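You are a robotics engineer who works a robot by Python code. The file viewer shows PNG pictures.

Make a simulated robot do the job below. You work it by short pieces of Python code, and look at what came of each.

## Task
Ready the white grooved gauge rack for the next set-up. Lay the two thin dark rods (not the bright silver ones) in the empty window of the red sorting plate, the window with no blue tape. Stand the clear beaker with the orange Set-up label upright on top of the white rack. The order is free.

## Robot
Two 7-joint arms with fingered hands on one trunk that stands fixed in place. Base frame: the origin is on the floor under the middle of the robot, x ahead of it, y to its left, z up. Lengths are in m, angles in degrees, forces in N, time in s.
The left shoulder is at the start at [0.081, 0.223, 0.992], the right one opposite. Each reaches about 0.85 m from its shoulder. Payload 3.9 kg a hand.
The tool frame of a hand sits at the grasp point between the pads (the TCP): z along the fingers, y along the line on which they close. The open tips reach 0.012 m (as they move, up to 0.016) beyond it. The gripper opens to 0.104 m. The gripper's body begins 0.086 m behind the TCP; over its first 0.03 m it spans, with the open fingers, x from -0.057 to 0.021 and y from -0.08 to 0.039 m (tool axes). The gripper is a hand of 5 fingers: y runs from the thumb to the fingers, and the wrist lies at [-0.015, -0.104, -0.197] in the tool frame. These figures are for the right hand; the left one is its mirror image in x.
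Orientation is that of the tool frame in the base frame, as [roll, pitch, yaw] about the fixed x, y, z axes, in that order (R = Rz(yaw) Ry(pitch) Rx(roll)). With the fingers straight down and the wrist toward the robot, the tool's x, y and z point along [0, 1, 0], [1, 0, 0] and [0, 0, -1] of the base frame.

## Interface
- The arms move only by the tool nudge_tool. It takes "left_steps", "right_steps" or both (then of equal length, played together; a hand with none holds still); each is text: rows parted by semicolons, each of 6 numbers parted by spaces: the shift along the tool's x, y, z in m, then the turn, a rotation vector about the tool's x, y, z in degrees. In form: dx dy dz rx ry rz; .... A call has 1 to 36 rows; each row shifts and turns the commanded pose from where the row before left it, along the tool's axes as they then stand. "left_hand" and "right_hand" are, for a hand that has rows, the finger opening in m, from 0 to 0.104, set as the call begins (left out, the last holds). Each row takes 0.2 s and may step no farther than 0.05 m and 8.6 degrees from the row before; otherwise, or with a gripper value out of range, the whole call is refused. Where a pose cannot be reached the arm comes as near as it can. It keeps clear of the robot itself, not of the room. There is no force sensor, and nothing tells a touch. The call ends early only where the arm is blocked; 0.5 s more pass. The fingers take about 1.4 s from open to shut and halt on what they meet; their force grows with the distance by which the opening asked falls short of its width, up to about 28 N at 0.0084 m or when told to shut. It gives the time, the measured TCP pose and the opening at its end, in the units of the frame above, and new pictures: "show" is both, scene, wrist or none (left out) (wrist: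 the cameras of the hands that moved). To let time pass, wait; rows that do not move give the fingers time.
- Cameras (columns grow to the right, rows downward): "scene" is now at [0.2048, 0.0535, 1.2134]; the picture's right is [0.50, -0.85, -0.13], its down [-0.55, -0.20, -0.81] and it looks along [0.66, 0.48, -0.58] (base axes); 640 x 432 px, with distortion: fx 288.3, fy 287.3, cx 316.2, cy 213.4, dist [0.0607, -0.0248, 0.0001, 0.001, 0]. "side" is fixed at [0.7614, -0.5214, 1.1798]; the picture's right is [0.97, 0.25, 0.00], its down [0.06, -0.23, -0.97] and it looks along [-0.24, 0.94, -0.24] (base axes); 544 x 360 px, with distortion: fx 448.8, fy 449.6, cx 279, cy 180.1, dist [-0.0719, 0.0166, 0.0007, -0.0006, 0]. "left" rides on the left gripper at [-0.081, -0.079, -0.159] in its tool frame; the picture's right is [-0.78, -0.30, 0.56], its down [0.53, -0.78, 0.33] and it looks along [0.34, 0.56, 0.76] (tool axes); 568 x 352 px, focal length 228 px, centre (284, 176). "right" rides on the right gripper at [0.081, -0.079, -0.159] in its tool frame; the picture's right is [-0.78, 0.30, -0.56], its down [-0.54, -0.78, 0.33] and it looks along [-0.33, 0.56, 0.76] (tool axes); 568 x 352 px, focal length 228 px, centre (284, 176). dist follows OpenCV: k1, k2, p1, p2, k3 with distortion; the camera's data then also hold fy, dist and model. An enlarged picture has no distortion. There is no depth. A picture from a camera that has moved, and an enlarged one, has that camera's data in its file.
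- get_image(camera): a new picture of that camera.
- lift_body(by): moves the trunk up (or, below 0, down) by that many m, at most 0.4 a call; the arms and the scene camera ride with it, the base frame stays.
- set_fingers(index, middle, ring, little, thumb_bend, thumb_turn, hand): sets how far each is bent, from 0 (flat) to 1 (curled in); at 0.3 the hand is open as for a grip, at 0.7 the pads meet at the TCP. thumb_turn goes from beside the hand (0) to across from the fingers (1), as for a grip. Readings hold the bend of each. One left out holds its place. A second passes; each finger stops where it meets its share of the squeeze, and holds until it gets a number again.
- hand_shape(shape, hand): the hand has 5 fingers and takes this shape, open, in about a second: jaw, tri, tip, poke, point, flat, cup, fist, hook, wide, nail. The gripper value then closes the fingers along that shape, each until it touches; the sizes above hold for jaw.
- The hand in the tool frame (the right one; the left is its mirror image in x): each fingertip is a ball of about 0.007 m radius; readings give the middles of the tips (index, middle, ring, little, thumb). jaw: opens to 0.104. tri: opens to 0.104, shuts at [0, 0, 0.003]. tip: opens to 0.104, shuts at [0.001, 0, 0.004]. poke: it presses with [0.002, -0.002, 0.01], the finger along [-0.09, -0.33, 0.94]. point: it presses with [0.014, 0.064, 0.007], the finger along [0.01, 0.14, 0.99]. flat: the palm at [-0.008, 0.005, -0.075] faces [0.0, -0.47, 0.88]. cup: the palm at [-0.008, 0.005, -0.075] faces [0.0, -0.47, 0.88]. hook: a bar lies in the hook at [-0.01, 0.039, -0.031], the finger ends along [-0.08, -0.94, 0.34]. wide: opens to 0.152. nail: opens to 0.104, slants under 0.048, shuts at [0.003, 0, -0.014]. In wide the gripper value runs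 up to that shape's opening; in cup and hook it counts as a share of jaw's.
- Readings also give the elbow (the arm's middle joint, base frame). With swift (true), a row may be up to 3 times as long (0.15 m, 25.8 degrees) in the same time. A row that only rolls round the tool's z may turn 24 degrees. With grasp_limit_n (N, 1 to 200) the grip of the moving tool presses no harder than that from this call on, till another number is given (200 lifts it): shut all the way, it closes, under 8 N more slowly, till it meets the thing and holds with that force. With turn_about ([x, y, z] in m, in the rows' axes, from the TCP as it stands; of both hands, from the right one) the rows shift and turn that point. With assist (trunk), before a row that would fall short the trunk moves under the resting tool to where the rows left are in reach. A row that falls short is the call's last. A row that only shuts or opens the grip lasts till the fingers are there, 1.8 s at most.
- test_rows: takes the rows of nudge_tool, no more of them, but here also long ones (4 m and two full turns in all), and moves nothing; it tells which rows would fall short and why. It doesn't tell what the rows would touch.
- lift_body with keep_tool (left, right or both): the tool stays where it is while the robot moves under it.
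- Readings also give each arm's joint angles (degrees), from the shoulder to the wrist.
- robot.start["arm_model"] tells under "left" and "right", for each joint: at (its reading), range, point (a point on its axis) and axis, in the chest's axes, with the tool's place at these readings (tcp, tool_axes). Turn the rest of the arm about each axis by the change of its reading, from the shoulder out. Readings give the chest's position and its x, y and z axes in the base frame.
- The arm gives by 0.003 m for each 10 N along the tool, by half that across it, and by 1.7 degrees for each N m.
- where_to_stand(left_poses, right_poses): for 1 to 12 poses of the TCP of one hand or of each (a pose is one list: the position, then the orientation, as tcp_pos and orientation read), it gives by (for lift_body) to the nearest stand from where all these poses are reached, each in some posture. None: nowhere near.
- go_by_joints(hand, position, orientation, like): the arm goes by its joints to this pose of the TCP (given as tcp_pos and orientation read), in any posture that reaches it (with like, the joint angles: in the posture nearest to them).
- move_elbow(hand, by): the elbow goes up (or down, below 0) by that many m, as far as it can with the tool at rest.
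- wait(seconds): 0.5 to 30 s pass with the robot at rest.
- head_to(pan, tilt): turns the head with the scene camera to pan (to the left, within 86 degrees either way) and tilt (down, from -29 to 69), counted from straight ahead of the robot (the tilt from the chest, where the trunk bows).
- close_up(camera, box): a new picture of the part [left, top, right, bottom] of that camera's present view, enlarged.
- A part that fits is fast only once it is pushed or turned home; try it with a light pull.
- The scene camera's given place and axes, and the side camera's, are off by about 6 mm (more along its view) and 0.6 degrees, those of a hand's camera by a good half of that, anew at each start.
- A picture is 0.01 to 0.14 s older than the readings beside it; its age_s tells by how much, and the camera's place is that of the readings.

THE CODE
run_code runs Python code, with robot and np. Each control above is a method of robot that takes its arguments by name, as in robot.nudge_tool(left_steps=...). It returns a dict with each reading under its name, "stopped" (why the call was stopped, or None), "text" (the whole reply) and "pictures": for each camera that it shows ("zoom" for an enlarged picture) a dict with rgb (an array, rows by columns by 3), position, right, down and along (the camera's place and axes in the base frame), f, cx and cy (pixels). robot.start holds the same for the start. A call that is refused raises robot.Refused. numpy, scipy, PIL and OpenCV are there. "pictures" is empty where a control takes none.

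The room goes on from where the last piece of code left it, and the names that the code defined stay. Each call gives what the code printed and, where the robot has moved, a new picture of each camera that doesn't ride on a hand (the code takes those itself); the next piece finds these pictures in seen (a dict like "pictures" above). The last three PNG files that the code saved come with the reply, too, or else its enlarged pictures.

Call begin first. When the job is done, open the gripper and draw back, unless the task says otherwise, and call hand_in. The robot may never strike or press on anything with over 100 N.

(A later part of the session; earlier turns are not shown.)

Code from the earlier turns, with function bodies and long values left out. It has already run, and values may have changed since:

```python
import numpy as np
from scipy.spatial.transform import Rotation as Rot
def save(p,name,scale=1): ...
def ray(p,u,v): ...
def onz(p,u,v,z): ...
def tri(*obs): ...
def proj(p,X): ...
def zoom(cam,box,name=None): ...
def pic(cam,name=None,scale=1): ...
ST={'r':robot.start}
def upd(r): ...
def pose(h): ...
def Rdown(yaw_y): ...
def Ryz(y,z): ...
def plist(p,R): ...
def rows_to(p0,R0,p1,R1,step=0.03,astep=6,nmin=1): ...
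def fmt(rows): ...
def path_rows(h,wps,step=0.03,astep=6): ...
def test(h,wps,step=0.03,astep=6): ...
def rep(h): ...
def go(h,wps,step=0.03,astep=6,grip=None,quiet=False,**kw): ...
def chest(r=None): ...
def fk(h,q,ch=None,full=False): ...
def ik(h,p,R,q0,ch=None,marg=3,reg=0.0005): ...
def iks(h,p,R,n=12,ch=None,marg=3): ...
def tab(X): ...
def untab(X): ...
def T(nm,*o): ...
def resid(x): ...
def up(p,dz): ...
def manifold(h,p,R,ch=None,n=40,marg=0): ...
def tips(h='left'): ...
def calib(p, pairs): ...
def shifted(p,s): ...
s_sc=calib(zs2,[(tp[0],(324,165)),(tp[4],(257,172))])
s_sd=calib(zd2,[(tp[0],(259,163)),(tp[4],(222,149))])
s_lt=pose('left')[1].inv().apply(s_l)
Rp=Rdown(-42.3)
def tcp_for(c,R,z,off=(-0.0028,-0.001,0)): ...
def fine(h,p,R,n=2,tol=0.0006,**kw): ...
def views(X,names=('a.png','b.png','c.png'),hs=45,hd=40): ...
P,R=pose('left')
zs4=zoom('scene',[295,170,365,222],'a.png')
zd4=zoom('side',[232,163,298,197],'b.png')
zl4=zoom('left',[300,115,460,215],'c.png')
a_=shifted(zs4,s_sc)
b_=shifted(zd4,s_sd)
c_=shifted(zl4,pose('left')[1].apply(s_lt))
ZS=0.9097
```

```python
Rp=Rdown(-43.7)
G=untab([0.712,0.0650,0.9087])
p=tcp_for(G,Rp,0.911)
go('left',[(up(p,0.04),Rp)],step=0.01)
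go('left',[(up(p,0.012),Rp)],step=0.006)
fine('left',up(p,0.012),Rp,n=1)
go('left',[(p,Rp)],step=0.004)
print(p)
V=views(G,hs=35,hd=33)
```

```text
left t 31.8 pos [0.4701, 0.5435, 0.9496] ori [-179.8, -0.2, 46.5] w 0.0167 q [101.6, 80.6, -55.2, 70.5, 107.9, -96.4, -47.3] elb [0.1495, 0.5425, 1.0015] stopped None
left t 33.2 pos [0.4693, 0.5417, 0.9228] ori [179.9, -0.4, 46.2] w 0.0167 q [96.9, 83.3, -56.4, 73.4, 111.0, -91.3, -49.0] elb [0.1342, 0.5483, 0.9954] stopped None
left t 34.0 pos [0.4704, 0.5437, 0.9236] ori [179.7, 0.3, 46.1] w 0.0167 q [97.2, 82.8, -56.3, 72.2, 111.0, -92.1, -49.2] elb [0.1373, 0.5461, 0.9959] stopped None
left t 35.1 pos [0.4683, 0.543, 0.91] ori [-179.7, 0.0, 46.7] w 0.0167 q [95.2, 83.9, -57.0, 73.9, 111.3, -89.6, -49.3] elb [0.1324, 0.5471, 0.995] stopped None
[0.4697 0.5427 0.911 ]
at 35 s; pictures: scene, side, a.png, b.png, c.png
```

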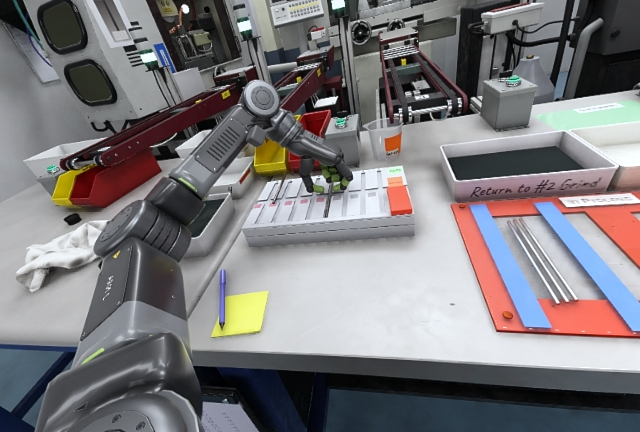

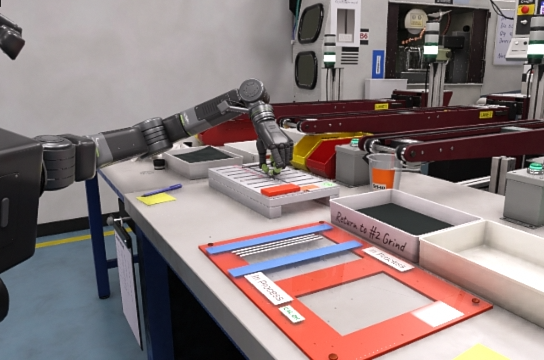

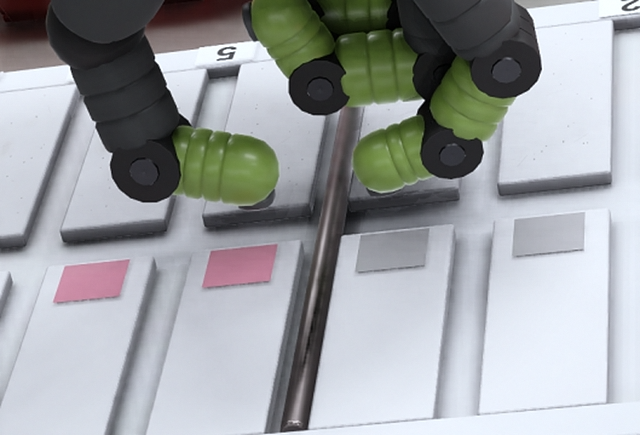

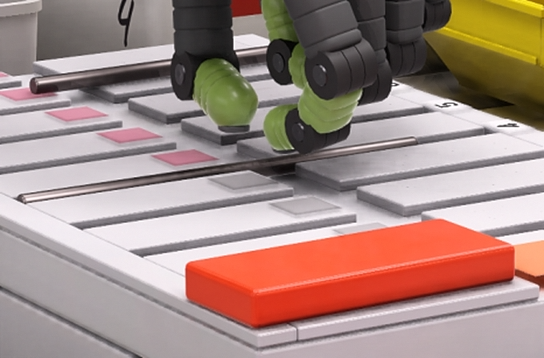

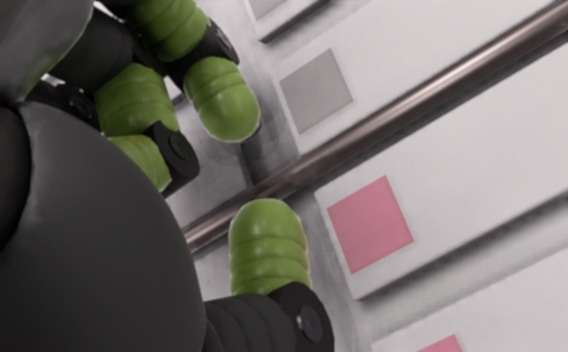

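```python
def cal3(V): return shifted(V[0],s_sc),shifted(V[1],s_sd),shifted(V[2],pose('left')[1].apply(s_lt))
a_,b_,c_=cal3(V)
T('thumb',(a_,247,168),(b_,235,103),(c_,269,239)); T('index',(a_,383,165),(b_,285,128),(c_,229,110))
print([tab(t) for t in (tips()[4],tips()[0])])
T('pink',(a_,241,265),(b_,184,157),(c_,371,224));T('grey',(a_,393,249),(b_,243,180),(c_,317,90))
T('thumb nail',(a_,257,203),(b_,234,129))
T('thumb DIP face',(a_,143,172),(b_,180,77));T('index DIP face',(a_,455,155),(b_,297,134))
```

```text
thumb [0.4548 0.5537 0.9257] [0.0002, 0.0007, 0.0005] tab [0.7118 0.0824 0.9257]
index [0.4776 0.5301 0.9244] [0.0015, 0.0004, 0.0011] tab [0.7118 0.0495 0.9244]
[array([0.7109, 0.0814, 0.9241]), array([0.7115, 0.0506, 0.9237])]
pink [0.4413 0.543  0.9101] [0.0005, 0.0008, 0.0004] tab [0.6946 0.084  0.9101]
grey [0.4673 0.5178 0.9104] [0.0007, 0.0009, 0.0004] tab [0.6958 0.0479 0.9104]
thumb nail [0.4548 0.5528 0.9172] [0.0009, 0.0009] tab [0.7112 0.0817 0.9172]
thumb DIP face [0.434  0.5659 0.9307] [0.0, 0.0] tab [0.7053 0.1056 0.9307]
index DIP face [0.4858 0.5143 0.9268] [0.0001, 0.0001] tab [0.7067 0.0325 0.9268]
at 35 s; pictures: none, as the robot has not moved
```

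```python
def rel(h,d,n=1,R=None,**kw):
    P,Rc=pose(h)
    row=np.r_[Rc.inv().apply(np.array(d)/n),0,0,0]
    r=upd(robot.nudge_tool(**{h+'_steps':fmt([row]*n)},**kw)); rep(h); return r
rel('left',untab([0.0003,-0.0005,-0.008]),4)
V=views(G,hs=35,hd=33)
print([tab(t) for t in (tips()[4],tips()[0])])
```

```text
left t 36.1 pos [0.4702, 0.5453, 0.9021] ori [-179.7, 0.0, 46.7] w 0.0167 q [94.1, 84.3, -57.4, 74.1, 111.9, -88.4, -50.0] elb [0.1309, 0.5489, 0.9958] stopped None
[array([0.7139, 0.0817, 0.9162]), array([0.7144, 0.0509, 0.9158])]
at 36 s; pictures: scene, side, a.png, b.png, c.png
```

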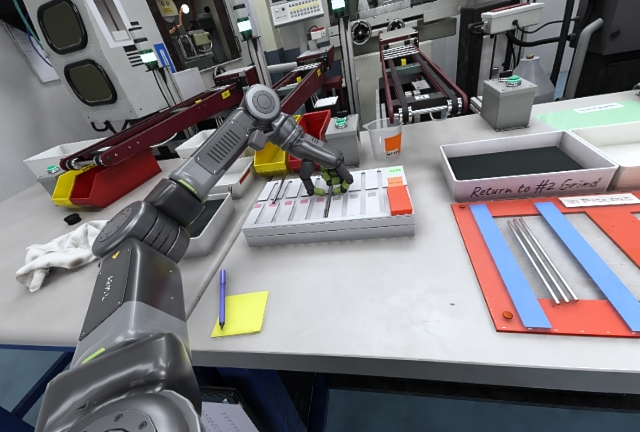

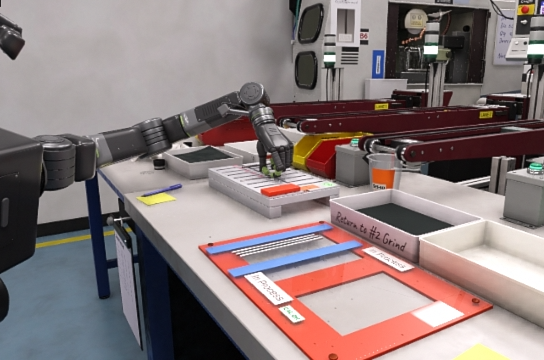

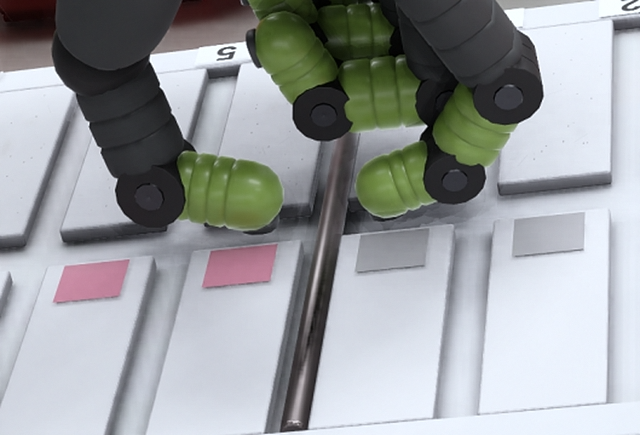

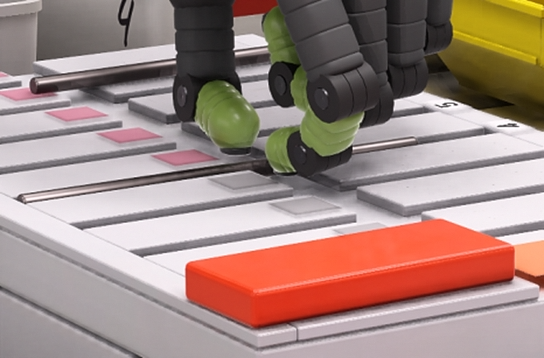

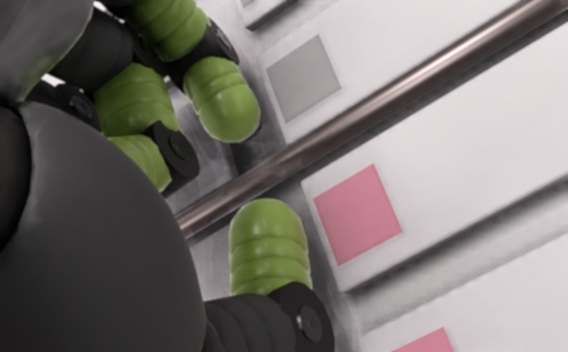

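```python
a_,b_,c_=cal3(V)
T('thumb',(a_,252,194),(b_,237,125)); T('index',(a_,387,190),(b_,287,150));T('thumb nail',(a_,262,229),(b_,236,151))
rel('left',untab([-0.0003,0,-0.004]),3)
V=views(G,hs=35,hd=33)
print([tab(t) for t in (tips()[4],tips()[0])],ST['r']['left_fingertips'])
```

```text
thumb [0.4554 0.5549 0.9184] [0.0005, 0.0005] tab [0.713  0.0828 0.9184]
index [0.4776 0.5315 0.9167] [0.0009, 0.0009] tab [0.7128 0.0506 0.9167]
thumb nail [0.4552 0.5534 0.9099] [0.0011, 0.0011] tab [0.7118 0.0819 0.9099]
left t 37.0 pos [0.4685, 0.5432, 0.8993] ori [-179.8, 0.0, 46.7] w 0.0167 q [93.4, 84.8, -57.7, 74.7, 112.4, -87.5, -50.1] elb [0.1294, 0.5495, 0.9961] stopped None
[array([0.7112, 0.0814, 0.9134]), array([0.7117, 0.0506, 0.913 ])] [[-0.0033, 0.0145, -0.0138], [0.0088, -0.004, -0.0472], [0.0242, -0.007, -0.0563], [0.0372, -0.0079, -0.0624], [-0.0024, -0.0163, -0.014]]
at 37 s; pictures: scene, side, a.png, b.png, c.png
```

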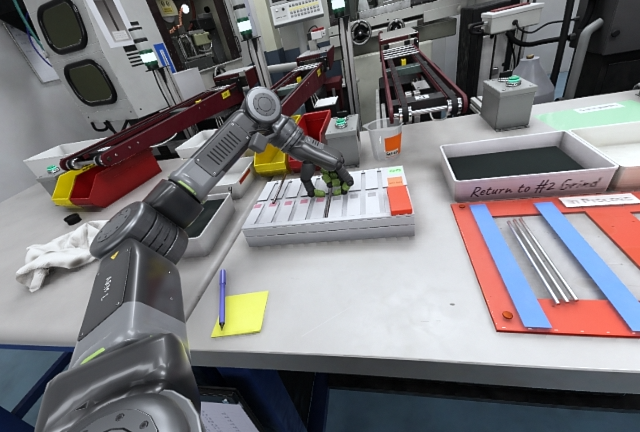

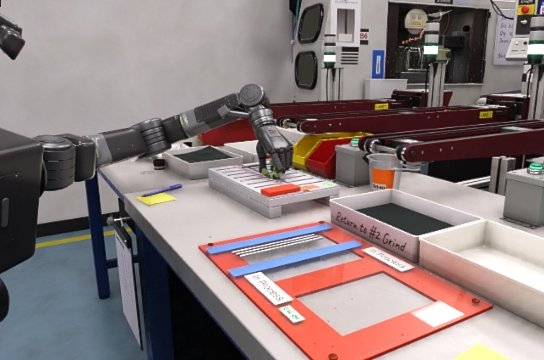

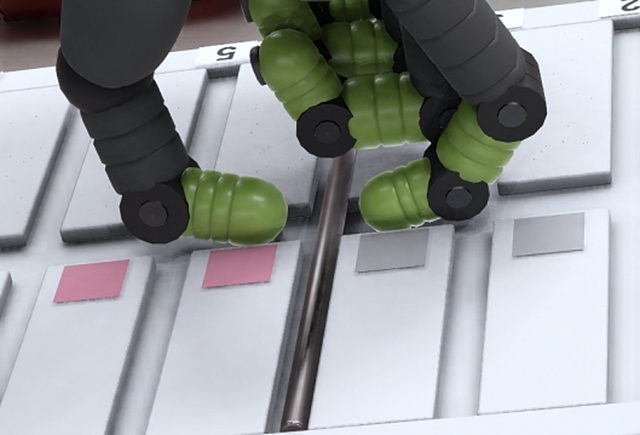

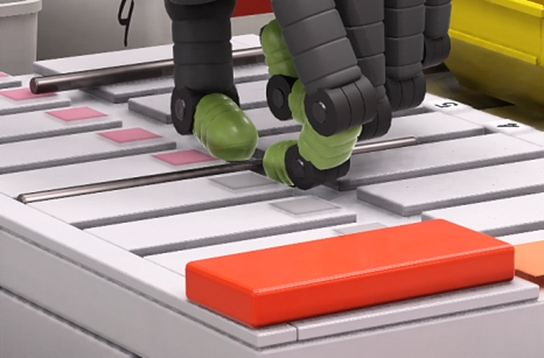

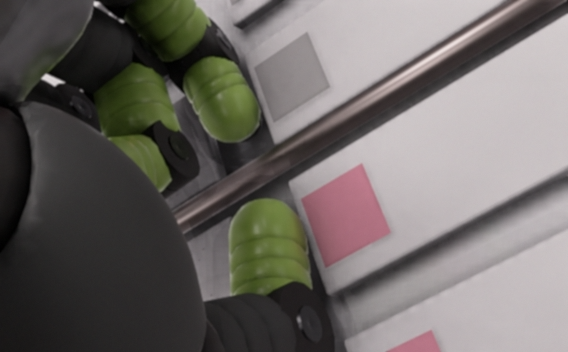

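```python
rel('left',untab([0.0005,0,-0.001]),1)
r=upd(robot.nudge_tool(left_steps='0 0 0 0 0 0',left_hand=0.0,grasp_limit_n=5)); rep('left'); print(r['left_fingertips'],r['left_bend'])
V=views(G,hs=35,hd=33)
```

```text
left t 37.4 pos [0.4685, 0.5433, 0.8992] ori [-179.7, 0.0, 46.7] w 0.0167 q [93.4, 84.8, -57.7, 74.7, 112.3, -87.5, -50.1] elb [0.1294, 0.5495, 0.9961] stopped None
left t 38.2 pos [0.4701, 0.5437, 0.9] ori [-179.8, 0.0, 46.8] w 0.0064 q [93.4, 84.7, -57.6, 74.6, 112.3, -87.5, -50.1] elb [0.1319, 0.5474, 0.9953] stopped None
[[-0.0038, 0.0092, -0.0129], [0.0083, -0.004, -0.0487], [0.0242, -0.007, -0.0563], [0.0372, -0.0079, -0.0624], [-0.0015, -0.0105, -0.0142]] [0.75, 0.93, 0.95, 0.96, 0.5, 1.0]
at 38 s; pictures: scene, side, a.png, b.png, c.png
```

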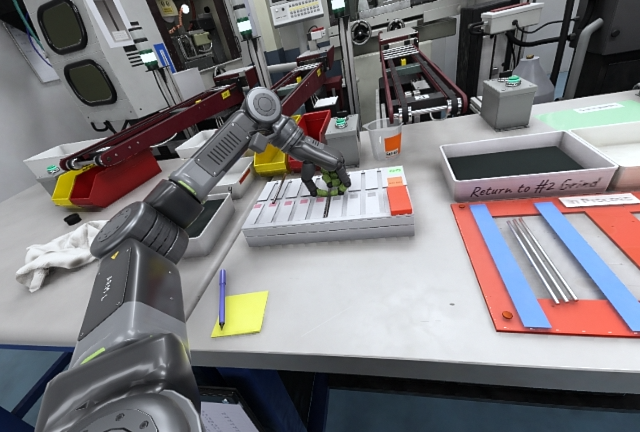

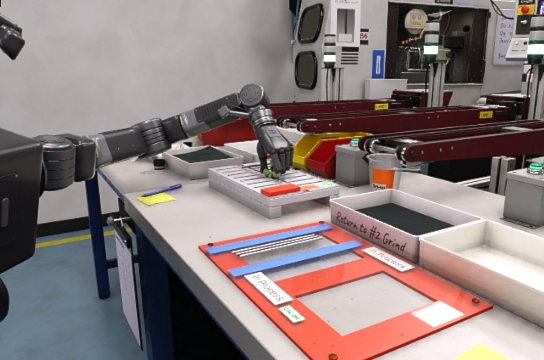

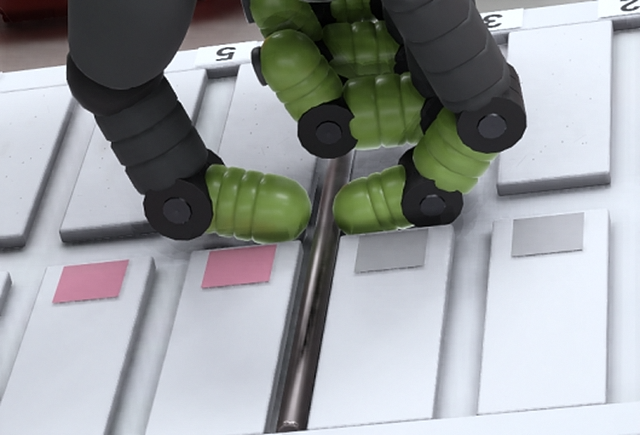

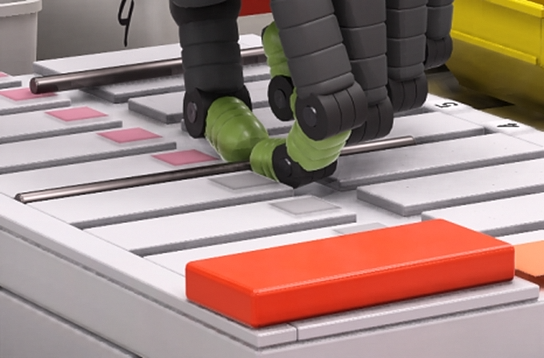

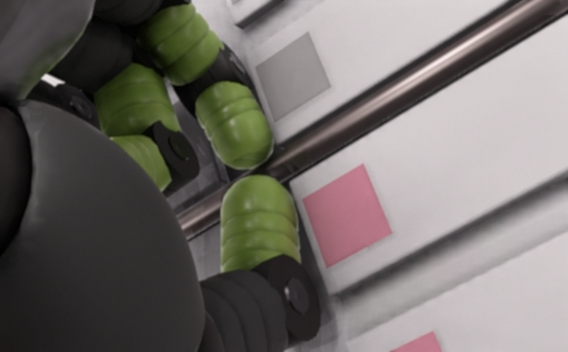

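```python
r=rel('left',[0,0,0.012],3); print(r['left_fingertips'])
V=views(G+[0,0,0.01],hs=45,hd=40)
```

```text
left t 39.3 pos [0.4698, 0.5428, 0.9096] ori [-179.7, 0.0, 46.7] w 0.0 q [94.6, 84.0, -56.7, 74.2, 111.5, -89.2, -49.2] elb [0.1321, 0.548, 0.9974] stopped None
[[-0.0044, 0.006, -0.0135], [0.0082, -0.0045, -0.0525], [0.0244, -0.0074, -0.0612], [0.0361, -0.0071, -0.0674], [-0.0026, -0.0094, -0.0151]]
at 39 s; pictures: scene, side, a.png, b.png, c.png
```

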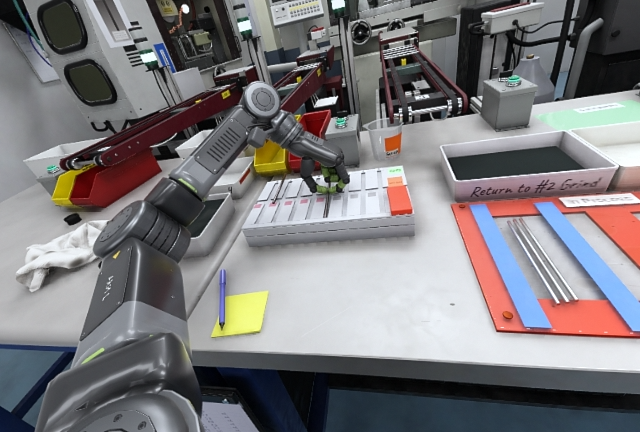

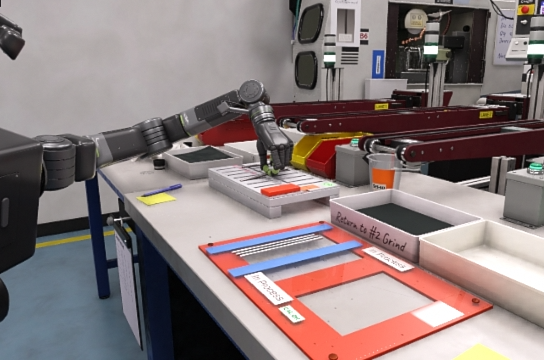

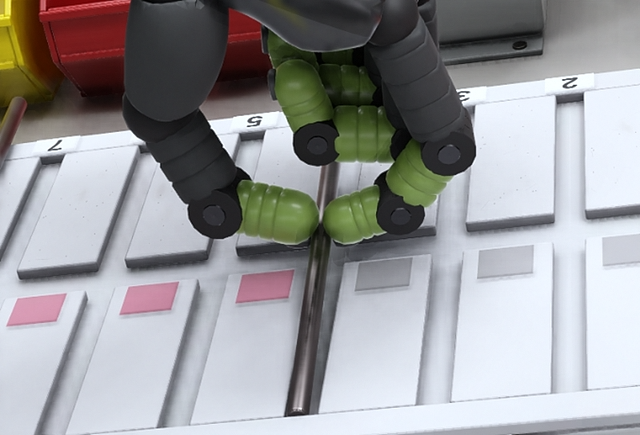

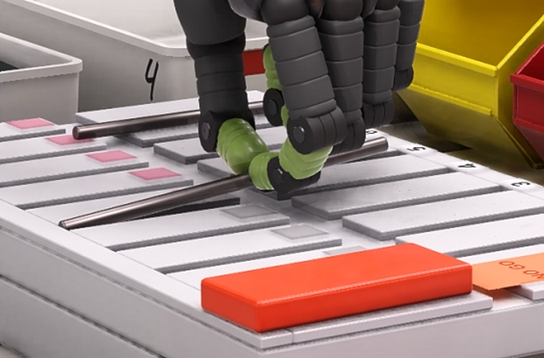

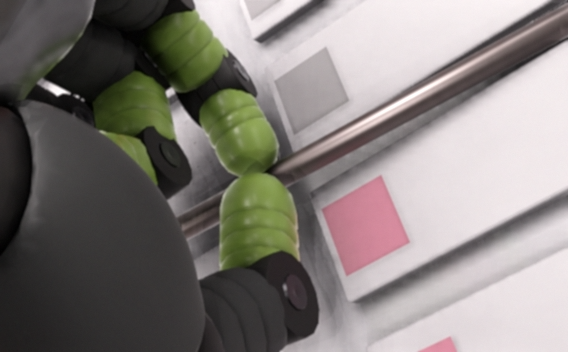

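```python
a_,b_,c_=cal3(V)
T('near',(a_,298,411),(b_,62,224))
r=rel('left',[0,0,0.010],4); print(r['left_fingertips'])
V=views(G+[0,0,0.01],hs=45,hd=40)
```

```text
near [0.408  0.4834 0.9097] [0.0007, 0.0007] tab [0.6293 0.0643 0.9097]
left t 40.4 pos [0.4704, 0.5418, 0.9179] ori [-179.7, 0.0, 46.7] w 0.0 q [95.9, 83.1, -55.7, 73.4, 110.4, -91.2, -48.5] elb [0.1358, 0.5475, 1.0001] stopped None
[[-0.0044, 0.006, -0.0135], [0.0082, -0.0045, -0.0525], [0.0245, -0.0063, -0.061], [0.0361, -0.0071, -0.0674], [-0.0026, -0.0094, -0.0151]]
at 40 s; pictures: scene, side, a.png, b.png, c.png
```

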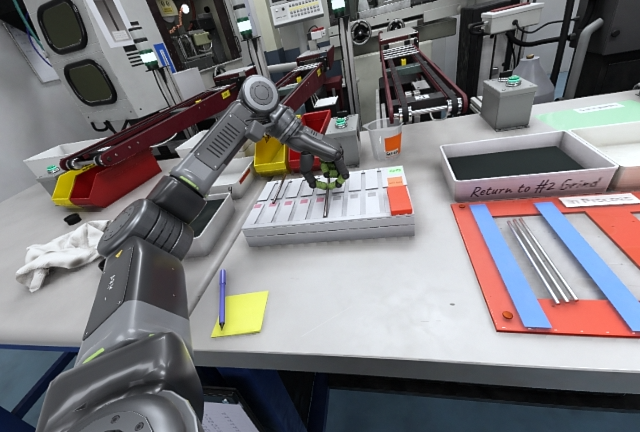

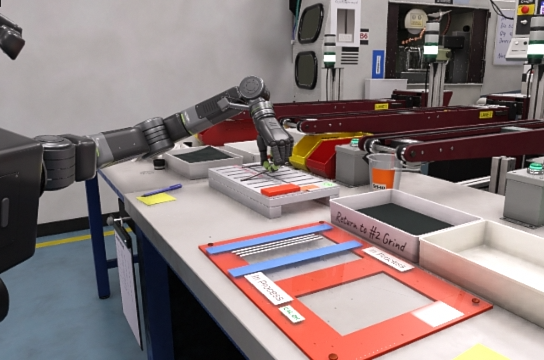

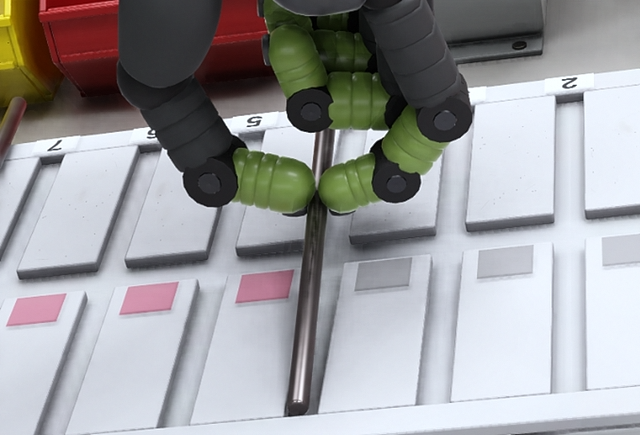

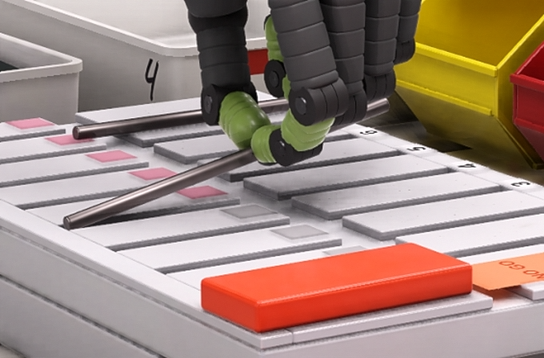

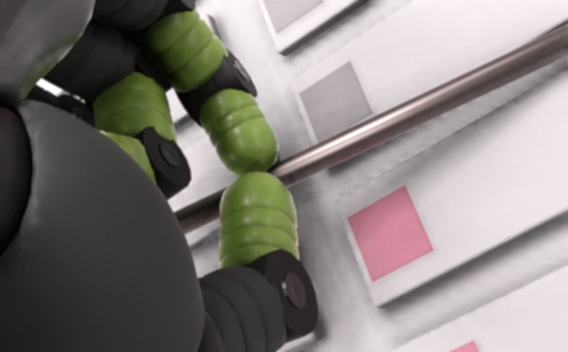

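```python
r=rel('left',[0,0,-0.012],4)
d=np.array([np.cos(np.radians(46.3)),np.sin(np.radians(46.3)),0])
r=rel('left',d*0.0135,5)
V=views(G+[0,0,0.005],hs=45,hd=40)
print([tab(t) for t in (tips()[4],tips()[0])])
```

```text
left t 41.6 pos [0.4701, 0.5429, 0.9068] ori [-179.7, 0.0, 46.8] w 0.0 q [94.1, 84.1, -56.4, 74.0, 111.5, -89.2, -49.5] elb [0.1315, 0.5453, 0.9954] stopped None
left t 43.3 pos [0.4774, 0.5526, 0.907] ori [-179.8, 0.0, 46.7] w 0.0 q [94.8, 81.8, -55.9, 69.9, 110.0, -90.7, -51.3] elb [0.1461, 0.5442, 0.9949] stopped None
[array([0.7242, 0.0751, 0.9221]), array([0.7232, 0.0596, 0.9205])]
at 43 s; pictures: scene, side, a.png, b.png, c.png
```

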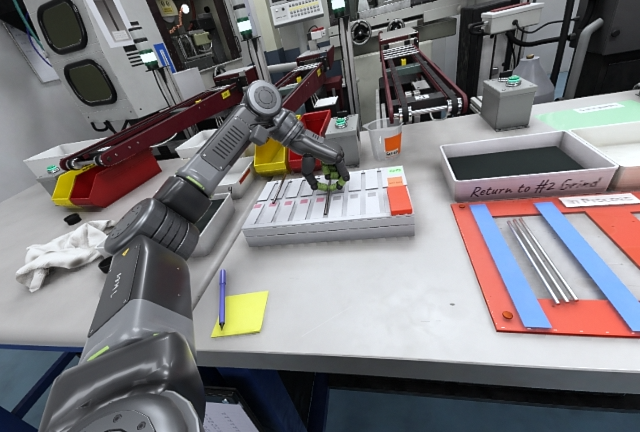

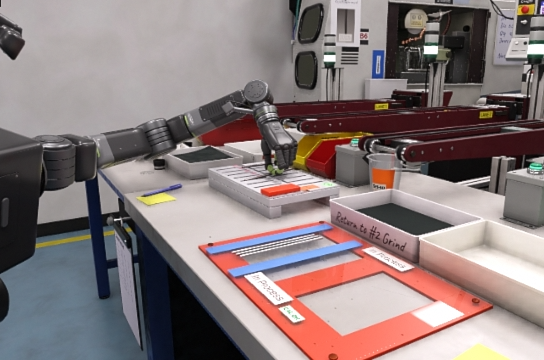

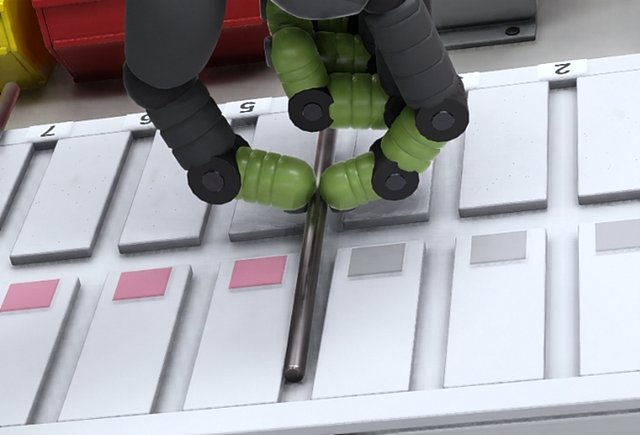

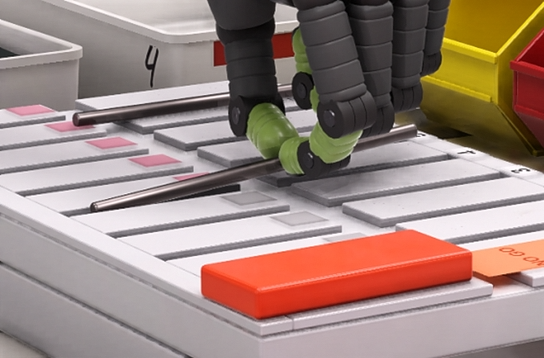

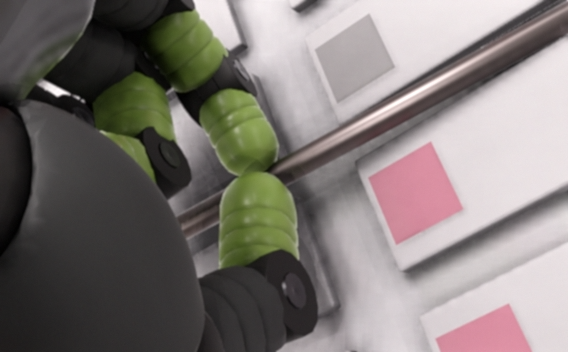

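```python
a_,b_,c_=cal3(V)
T('near',(a_,293,374),(b_,93,207)); T('pink',(a_,257,272),(b_,153,160))
r=rel('left',[0,0,-0.003],2)
r=upd(robot.nudge_tool(left_steps='0 0 0 0 0 0; 0 0 0 0 0 0',left_hand=0.017)); rep('left')
r=rel('left',[0,0,0.006]-d*0.0125,4)
V=views(G+[0,0,0.0],hs=45,hd=40)
print([tab(t) for t in (tips()[4],tips()[0])])
```

```text
near [0.4161 0.4934 0.9089] [0.0011, 0.0011] tab [0.6421 0.0659 0.9089]
pink [0.43   0.5248 0.9216] [0.0006, 0.0006] tab [0.6738 0.0788 0.9216]
left t 43.9 pos [0.4789, 0.5516, 0.9054] ori [-179.7, 0.0, 46.7] w 0.0 q [94.5, 81.8, -56.0, 69.9, 110.1, -90.3, -51.4] elb [0.1461, 0.5442, 0.9949] stopped None
left t 45.7 pos [0.4789, 0.5516, 0.9055] ori [-179.7, 0.0, 46.7] w 0.0179 q [94.4, 81.8, -56.0, 69.9, 110.1, -90.3, -51.5] elb [0.1422, 0.5468, 0.9934] stopped None
left t 47.0 pos [0.4712, 0.5434, 0.9103] ori [-179.7, 0.0, 46.7] w 0.0179 q [94.1, 83.6, -55.6, 73.8, 111.0, -89.7, -49.2] elb [0.1337, 0.549, 0.9929] stopped None
[array([0.7127, 0.0789, 0.9259]), array([0.7142, 0.0471, 0.9242])]
at 47 s; pictures: scene, side, a.png, b.png, c.png
```

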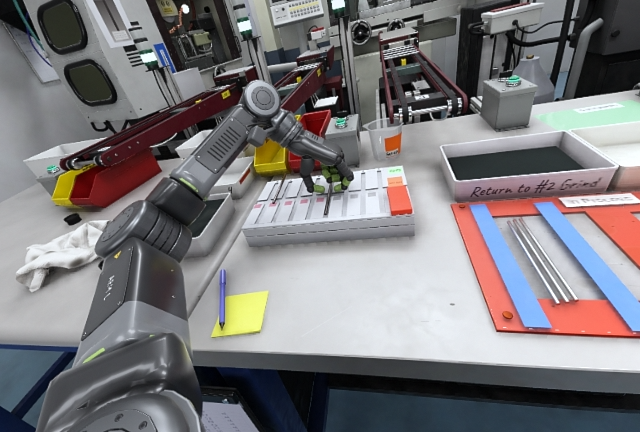

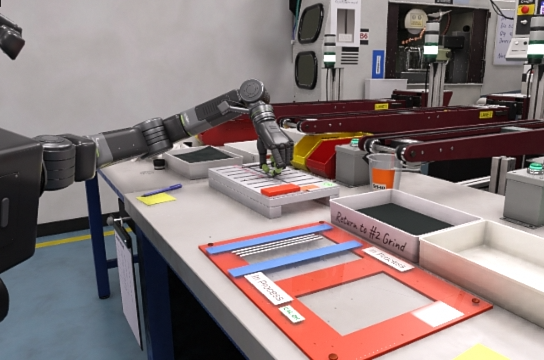

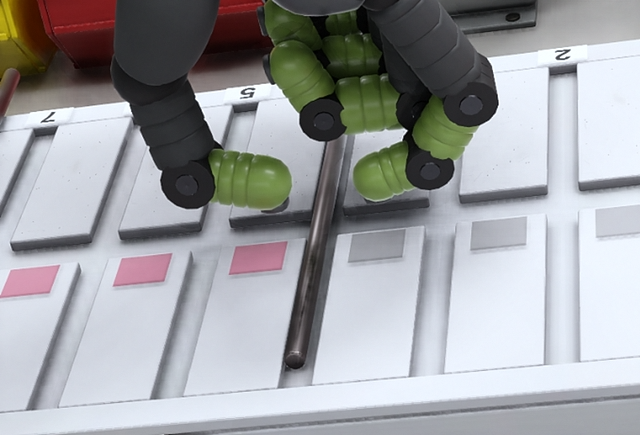

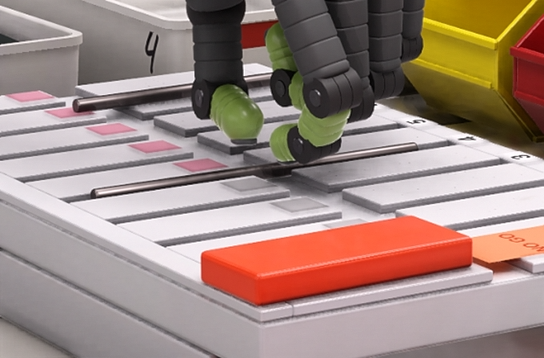

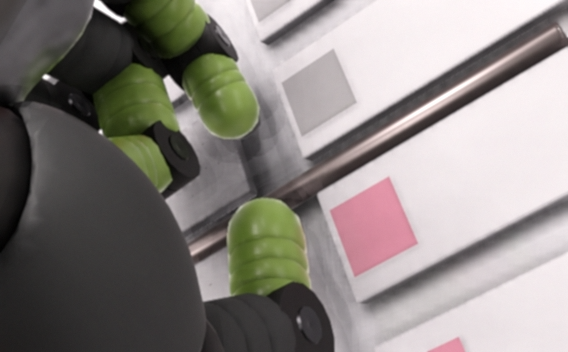

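```python
a_,b_,c_=cal3(V)
n_=T('near',(a_,295,361),(b_,94,195),(c_,561,36)); T('pink',(a_,257,257),(b_,200,165),(c_,373,226));T('grey',(a_,377,245),(b_,246,183),(c_,320,92))
th=T('thumb',(a_,266,181),(b_,243,122),(c_,267,238)); ix=T('index',(a_,377,176),(b_,288,143),(c_,227,106))
# far end: side ray against the groove's vertical plane
o,dd=ray(b_,416,149); nrm=np.array([-d[1],d[0],0]); f_=o+dd*((n_-o)@nrm)/(dd@nrm); print('far',tab(f_),np.linalg.norm(f_-n_))
print('mid',tab((n_+f_)/2))
```

```text
near [0.4167 0.4937 0.9082] [0.0012, 0.001, 0.0004] tab [0.6427 0.0656 0.9082]
pink [0.4417 0.5444 0.9098] [0.0006, 0.0002, 0.0005] tab [0.6959 0.0848 0.9098]
grey [0.4672 0.519  0.9102] [0.0007, 0.0006, 0.0005] tab [0.6966 0.0488 0.9102]
thumb [0.4561 0.5546 0.9253] [0.0002, 0.0004, 0.0005] tab [0.7134 0.0821 0.9253]
index [0.4802 0.5306 0.9239] [0.0008, 0.0005, 0.0012] tab [0.714  0.0481 0.9239]
far [0.7825 0.0712 0.909 ] 0.13989254801211576
mid [0.7126 0.0684 0.9086]
at 47 s; pictures: none, as the robot has not moved
```

```python
r=rel('left',untab([-0.0008,0.0025,-0.006]),3)
r=rel('left',untab([0,0,-0.0065]),3)
V=views(G,hs=35,hd=33)
print([tab(t) for t in (tips()[4],tips()[0])])
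```

```text
left t 48.1 pos [0.4687, 0.5446, 0.9054] ori [-179.7, 0.0, 46.7] w 0.0179 q [93.1, 84.4, -55.9, 74.2, 111.7, -88.8, -49.8] elb [0.1308, 0.5433, 0.9955] stopped None
left t 49.1 pos [0.4684, 0.5458, 0.8984] ori [-179.8, 0.0, 46.7] w 0.0181 q [92.1, 84.9, -56.3, 74.5, 112.4, -87.6, -50.5] elb [0.1297, 0.5481, 0.994] stopped None
[array([0.7124, 0.0826, 0.914 ]), array([0.7139, 0.0508, 0.9123])]
at 49 s; pictures: scene, side, a.png, b.png, c.png
```

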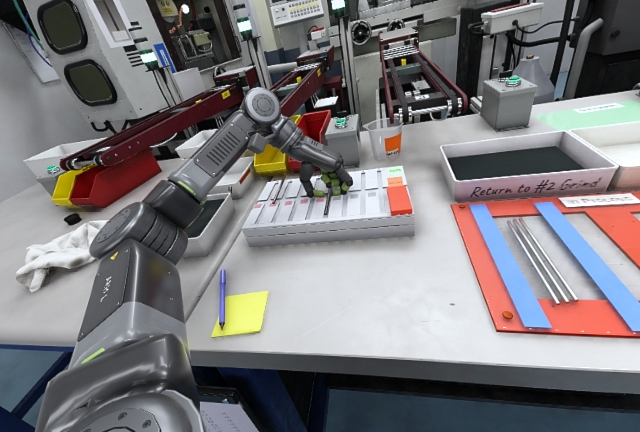

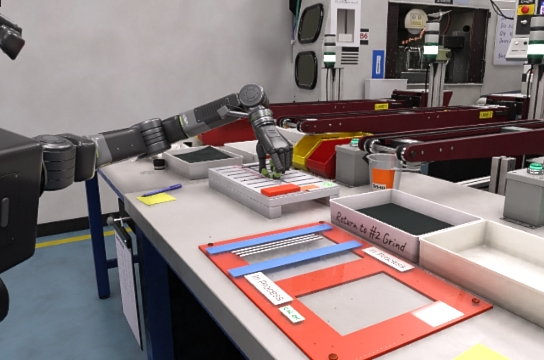

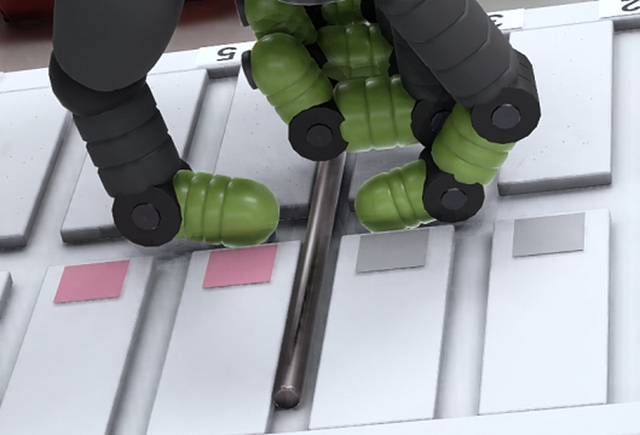

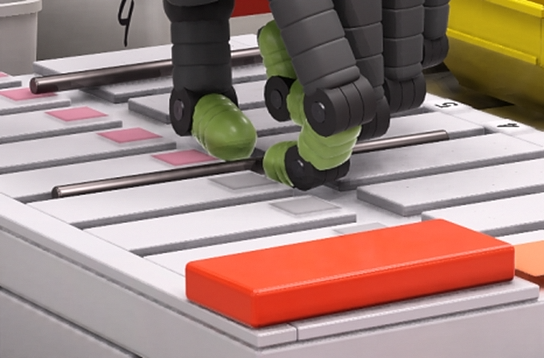

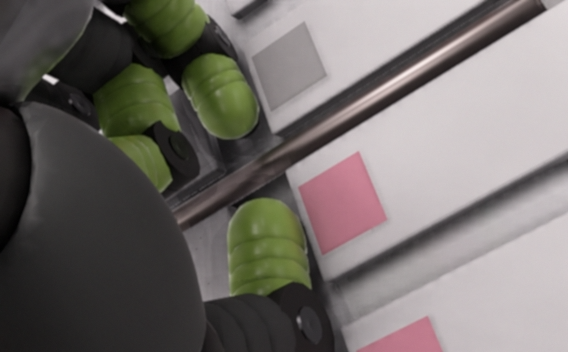

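```python
r=upd(robot.nudge_tool(left_steps='0 0 0 0 0 0',left_hand=0.0,grasp_limit_n=5)); rep('left'); print(r['left_fingertips'])
r=rel('left',[0,0,0.02],5); print(r['left_fingertips'])
V=views(G+[0,0,0.01],hs=45,hd=40)
```

```text
left t 50.9 pos [0.468, 0.5454, 0.8989] ori [-179.8, 0.0, 46.7] w 0.0027 q [92.2, 84.8, -56.3, 74.4, 112.3, -87.7, -50.4] elb [0.1297, 0.5481, 0.994] stopped None
[[-0.0036, 0.0068, -0.0141], [0.008, -0.0042, -0.0521], [0.0253, -0.0077, -0.0601], [0.0354, -0.0071, -0.0663], [-0.0026, -0.0088, -0.0156]]
left t 52.3 pos [0.4669, 0.5454, 0.9174] ori [-179.7, 0.0, 46.7] w 0.0013 q [94.4, 83.5, -54.4, 73.3, 110.5, -91.2, -49.0] elb [0.1348, 0.546, 0.9955] stopped None
[[-0.0036, 0.0068, -0.0141], [0.0077, -0.0036, -0.0571], [0.0249, -0.0049, -0.0636], [0.0368, -0.0061, -0.0687], [-0.0024, -0.009, -0.0156]]
at 52 s; pictures: scene, side, a.png, b.png, c.png
```

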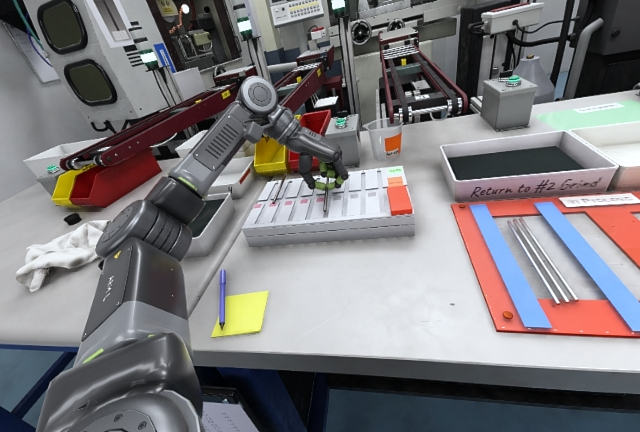

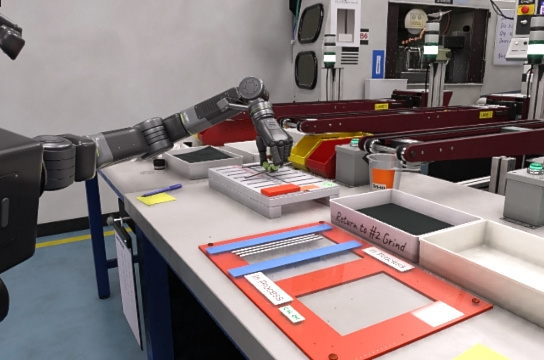

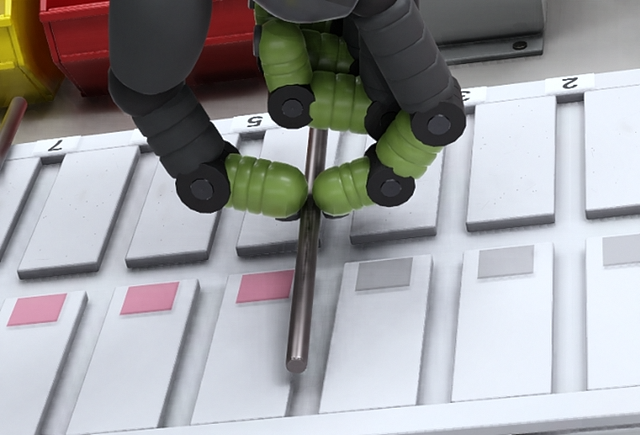

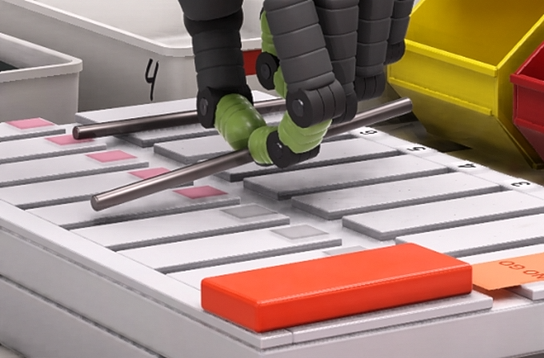

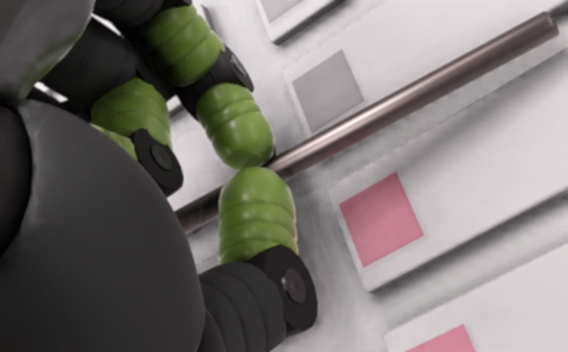

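```python
a_,b_,c_=cal3(V)
n_=T('near',(a_,296,364),(b_,96,203),(c_,550,24))
th=T('thumb',(a_,283,192),(c_,258,205))
r=rel('left',[0,0,0.015],5); print(r['left_fingertips'])
V=views(G+[0,0,0.025],hs=45,hd=40)
```

```text
near [0.4166 0.4939 0.9156] [0.0003, 0.0012, 0.001] tab [0.6428 0.0659 0.9156]
thumb [0.459  0.5514 0.9308] [0.0001, 0.0001] tab [0.7132 0.0778 0.9308]
left t 53.6 pos [0.4688, 0.5456, 0.9332] ori [-179.7, 0.0, 46.7] w 0.0013 q [96.6, 81.8, -53.0, 71.8, 108.8, -94.2, -47.9] elb [0.1437, 0.5463, 0.9993] stopped None
[[-0.0036, 0.0068, -0.0141], [0.0077, -0.0036, -0.0571], [0.0249, -0.0049, -0.0636], [0.0368, -0.0061, -0.0687], [-0.0024, -0.009, -0.0156]]
at 54 s; pictures: scene, side, a.png, b.png, c.png
```

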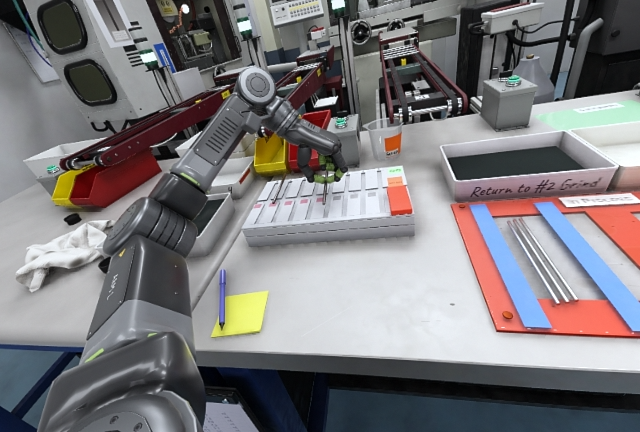

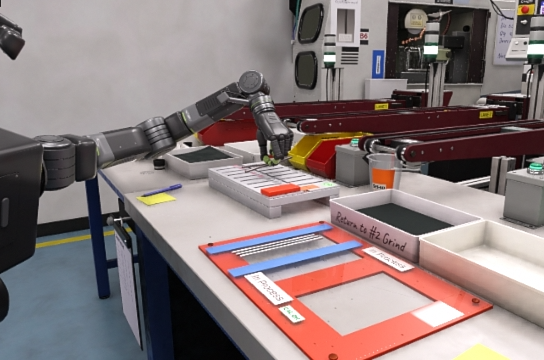

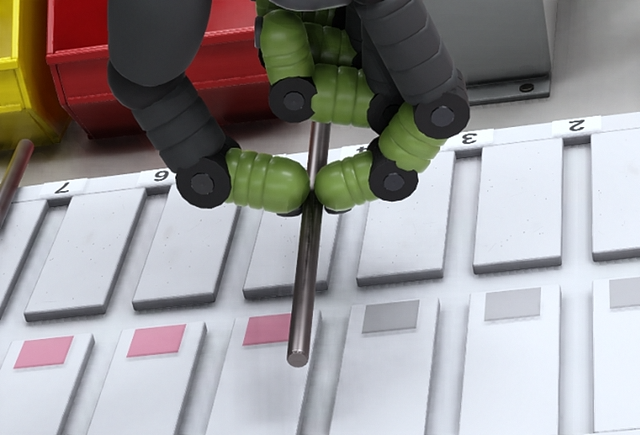

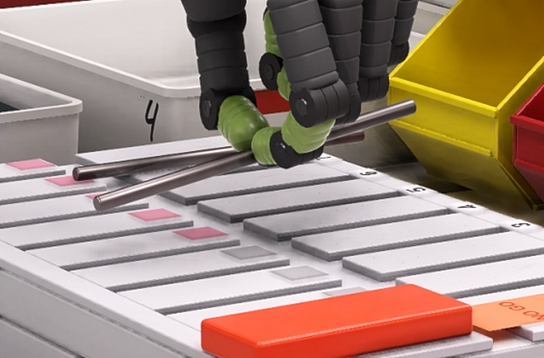

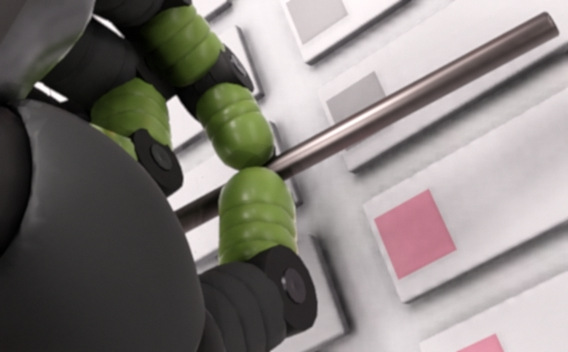

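```python
def smooth(h,wps,vmax=0.02,R1=None,**kw):
    # eased path through waypoints, orientation slerped over whole path
    P,R0=pose(h); pts=np.array([P]+[np.array(w,float) for w in wps]); R1=R1 if R1 is not None else R0
    L=np.r_[0,np.cumsum(np.linalg.norm(np.diff(pts,axis=0),axis=1))]
    rv=(R0.inv()*R1).as_rotvec()
    n=int(min(36,max(4,np.ceil(L[-1]*1.57/vmax),np.ceil(np.degrees(np.linalg.norm(rv))*1.57/5))))
    s=(1-np.cos(np.pi*np.arange(n+1)/n))/2
    Q=np.array([np.interp(s*L[-1],L,pts[:,k]) for k in range(3)]).T
    rows=[]
    for i in range(n):
        Ri=R0*Rot.from_rotvec(rv*s[i]); rows.append(np.r_[Ri.inv().apply(Q[i+1]-Q[i]),np.degrees(rv*(s[i+1]-s[i]))])
    t=robot.test_rows(**{h+'_steps':fmt(rows)})
    if 'every row' not in t['text']: print('NOT MOVED',t['text']); return None
    r=upd(robot.nudge_tool(**{h+'_steps':fmt(rows)},**kw)); rep(h); return r
smooth('left',[untab([0.71,0.065,0.96])],0.01)
smooth('left',[untab([0.66,-0.02,0.962]),untab([0.60,-0.17,0.955])],0.016)
r=upd(robot.head_to(pan=15,tilt=25))
zz=zoom('left',[220,160,360,260],'c.png')
```

```text
left t 54.9 pos [0.4644, 0.5403, 0.961] ori [-179.8, 0.0, 46.7] w 0.0013 q [100.8, 80.4, -52.6, 71.3, 107.3, -98.0, -45.6] elb [0.1524, 0.5436, 1.0043] stopped None
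left t 61.1 pos [0.5514, 0.2934, 0.9533] ori [-179.7, 0.0, 46.7] w 0.0013 q [105.5, 61.6, -61.2, 94.1, 98.7, -83.2, -8.7] elb [0.2525, 0.5037, 1.0037] stopped None
at 63 s; pictures: scene, side, c.png
```

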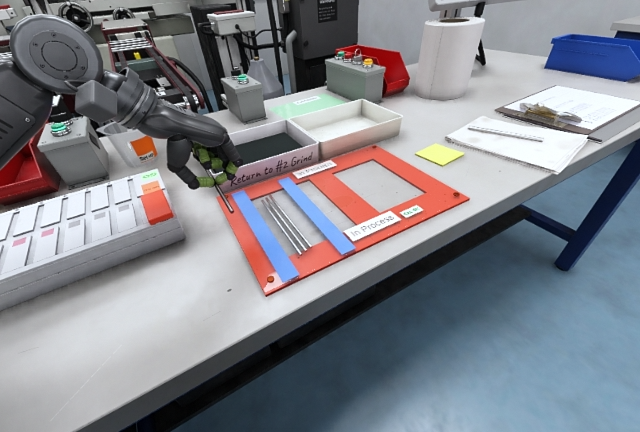

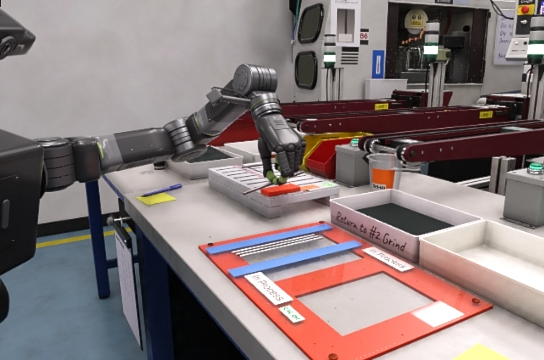

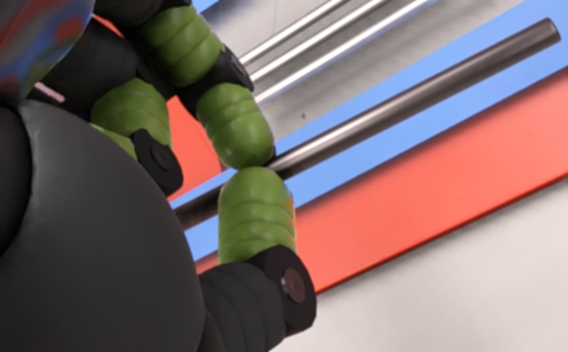

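```python
zw3=zoom('scene',[325,135,475,237],'a.png')
zw4=zoom('side',[250,250,490,360],'b.png')
```

```text
at 63 s; pictures: a.png, b.png
```

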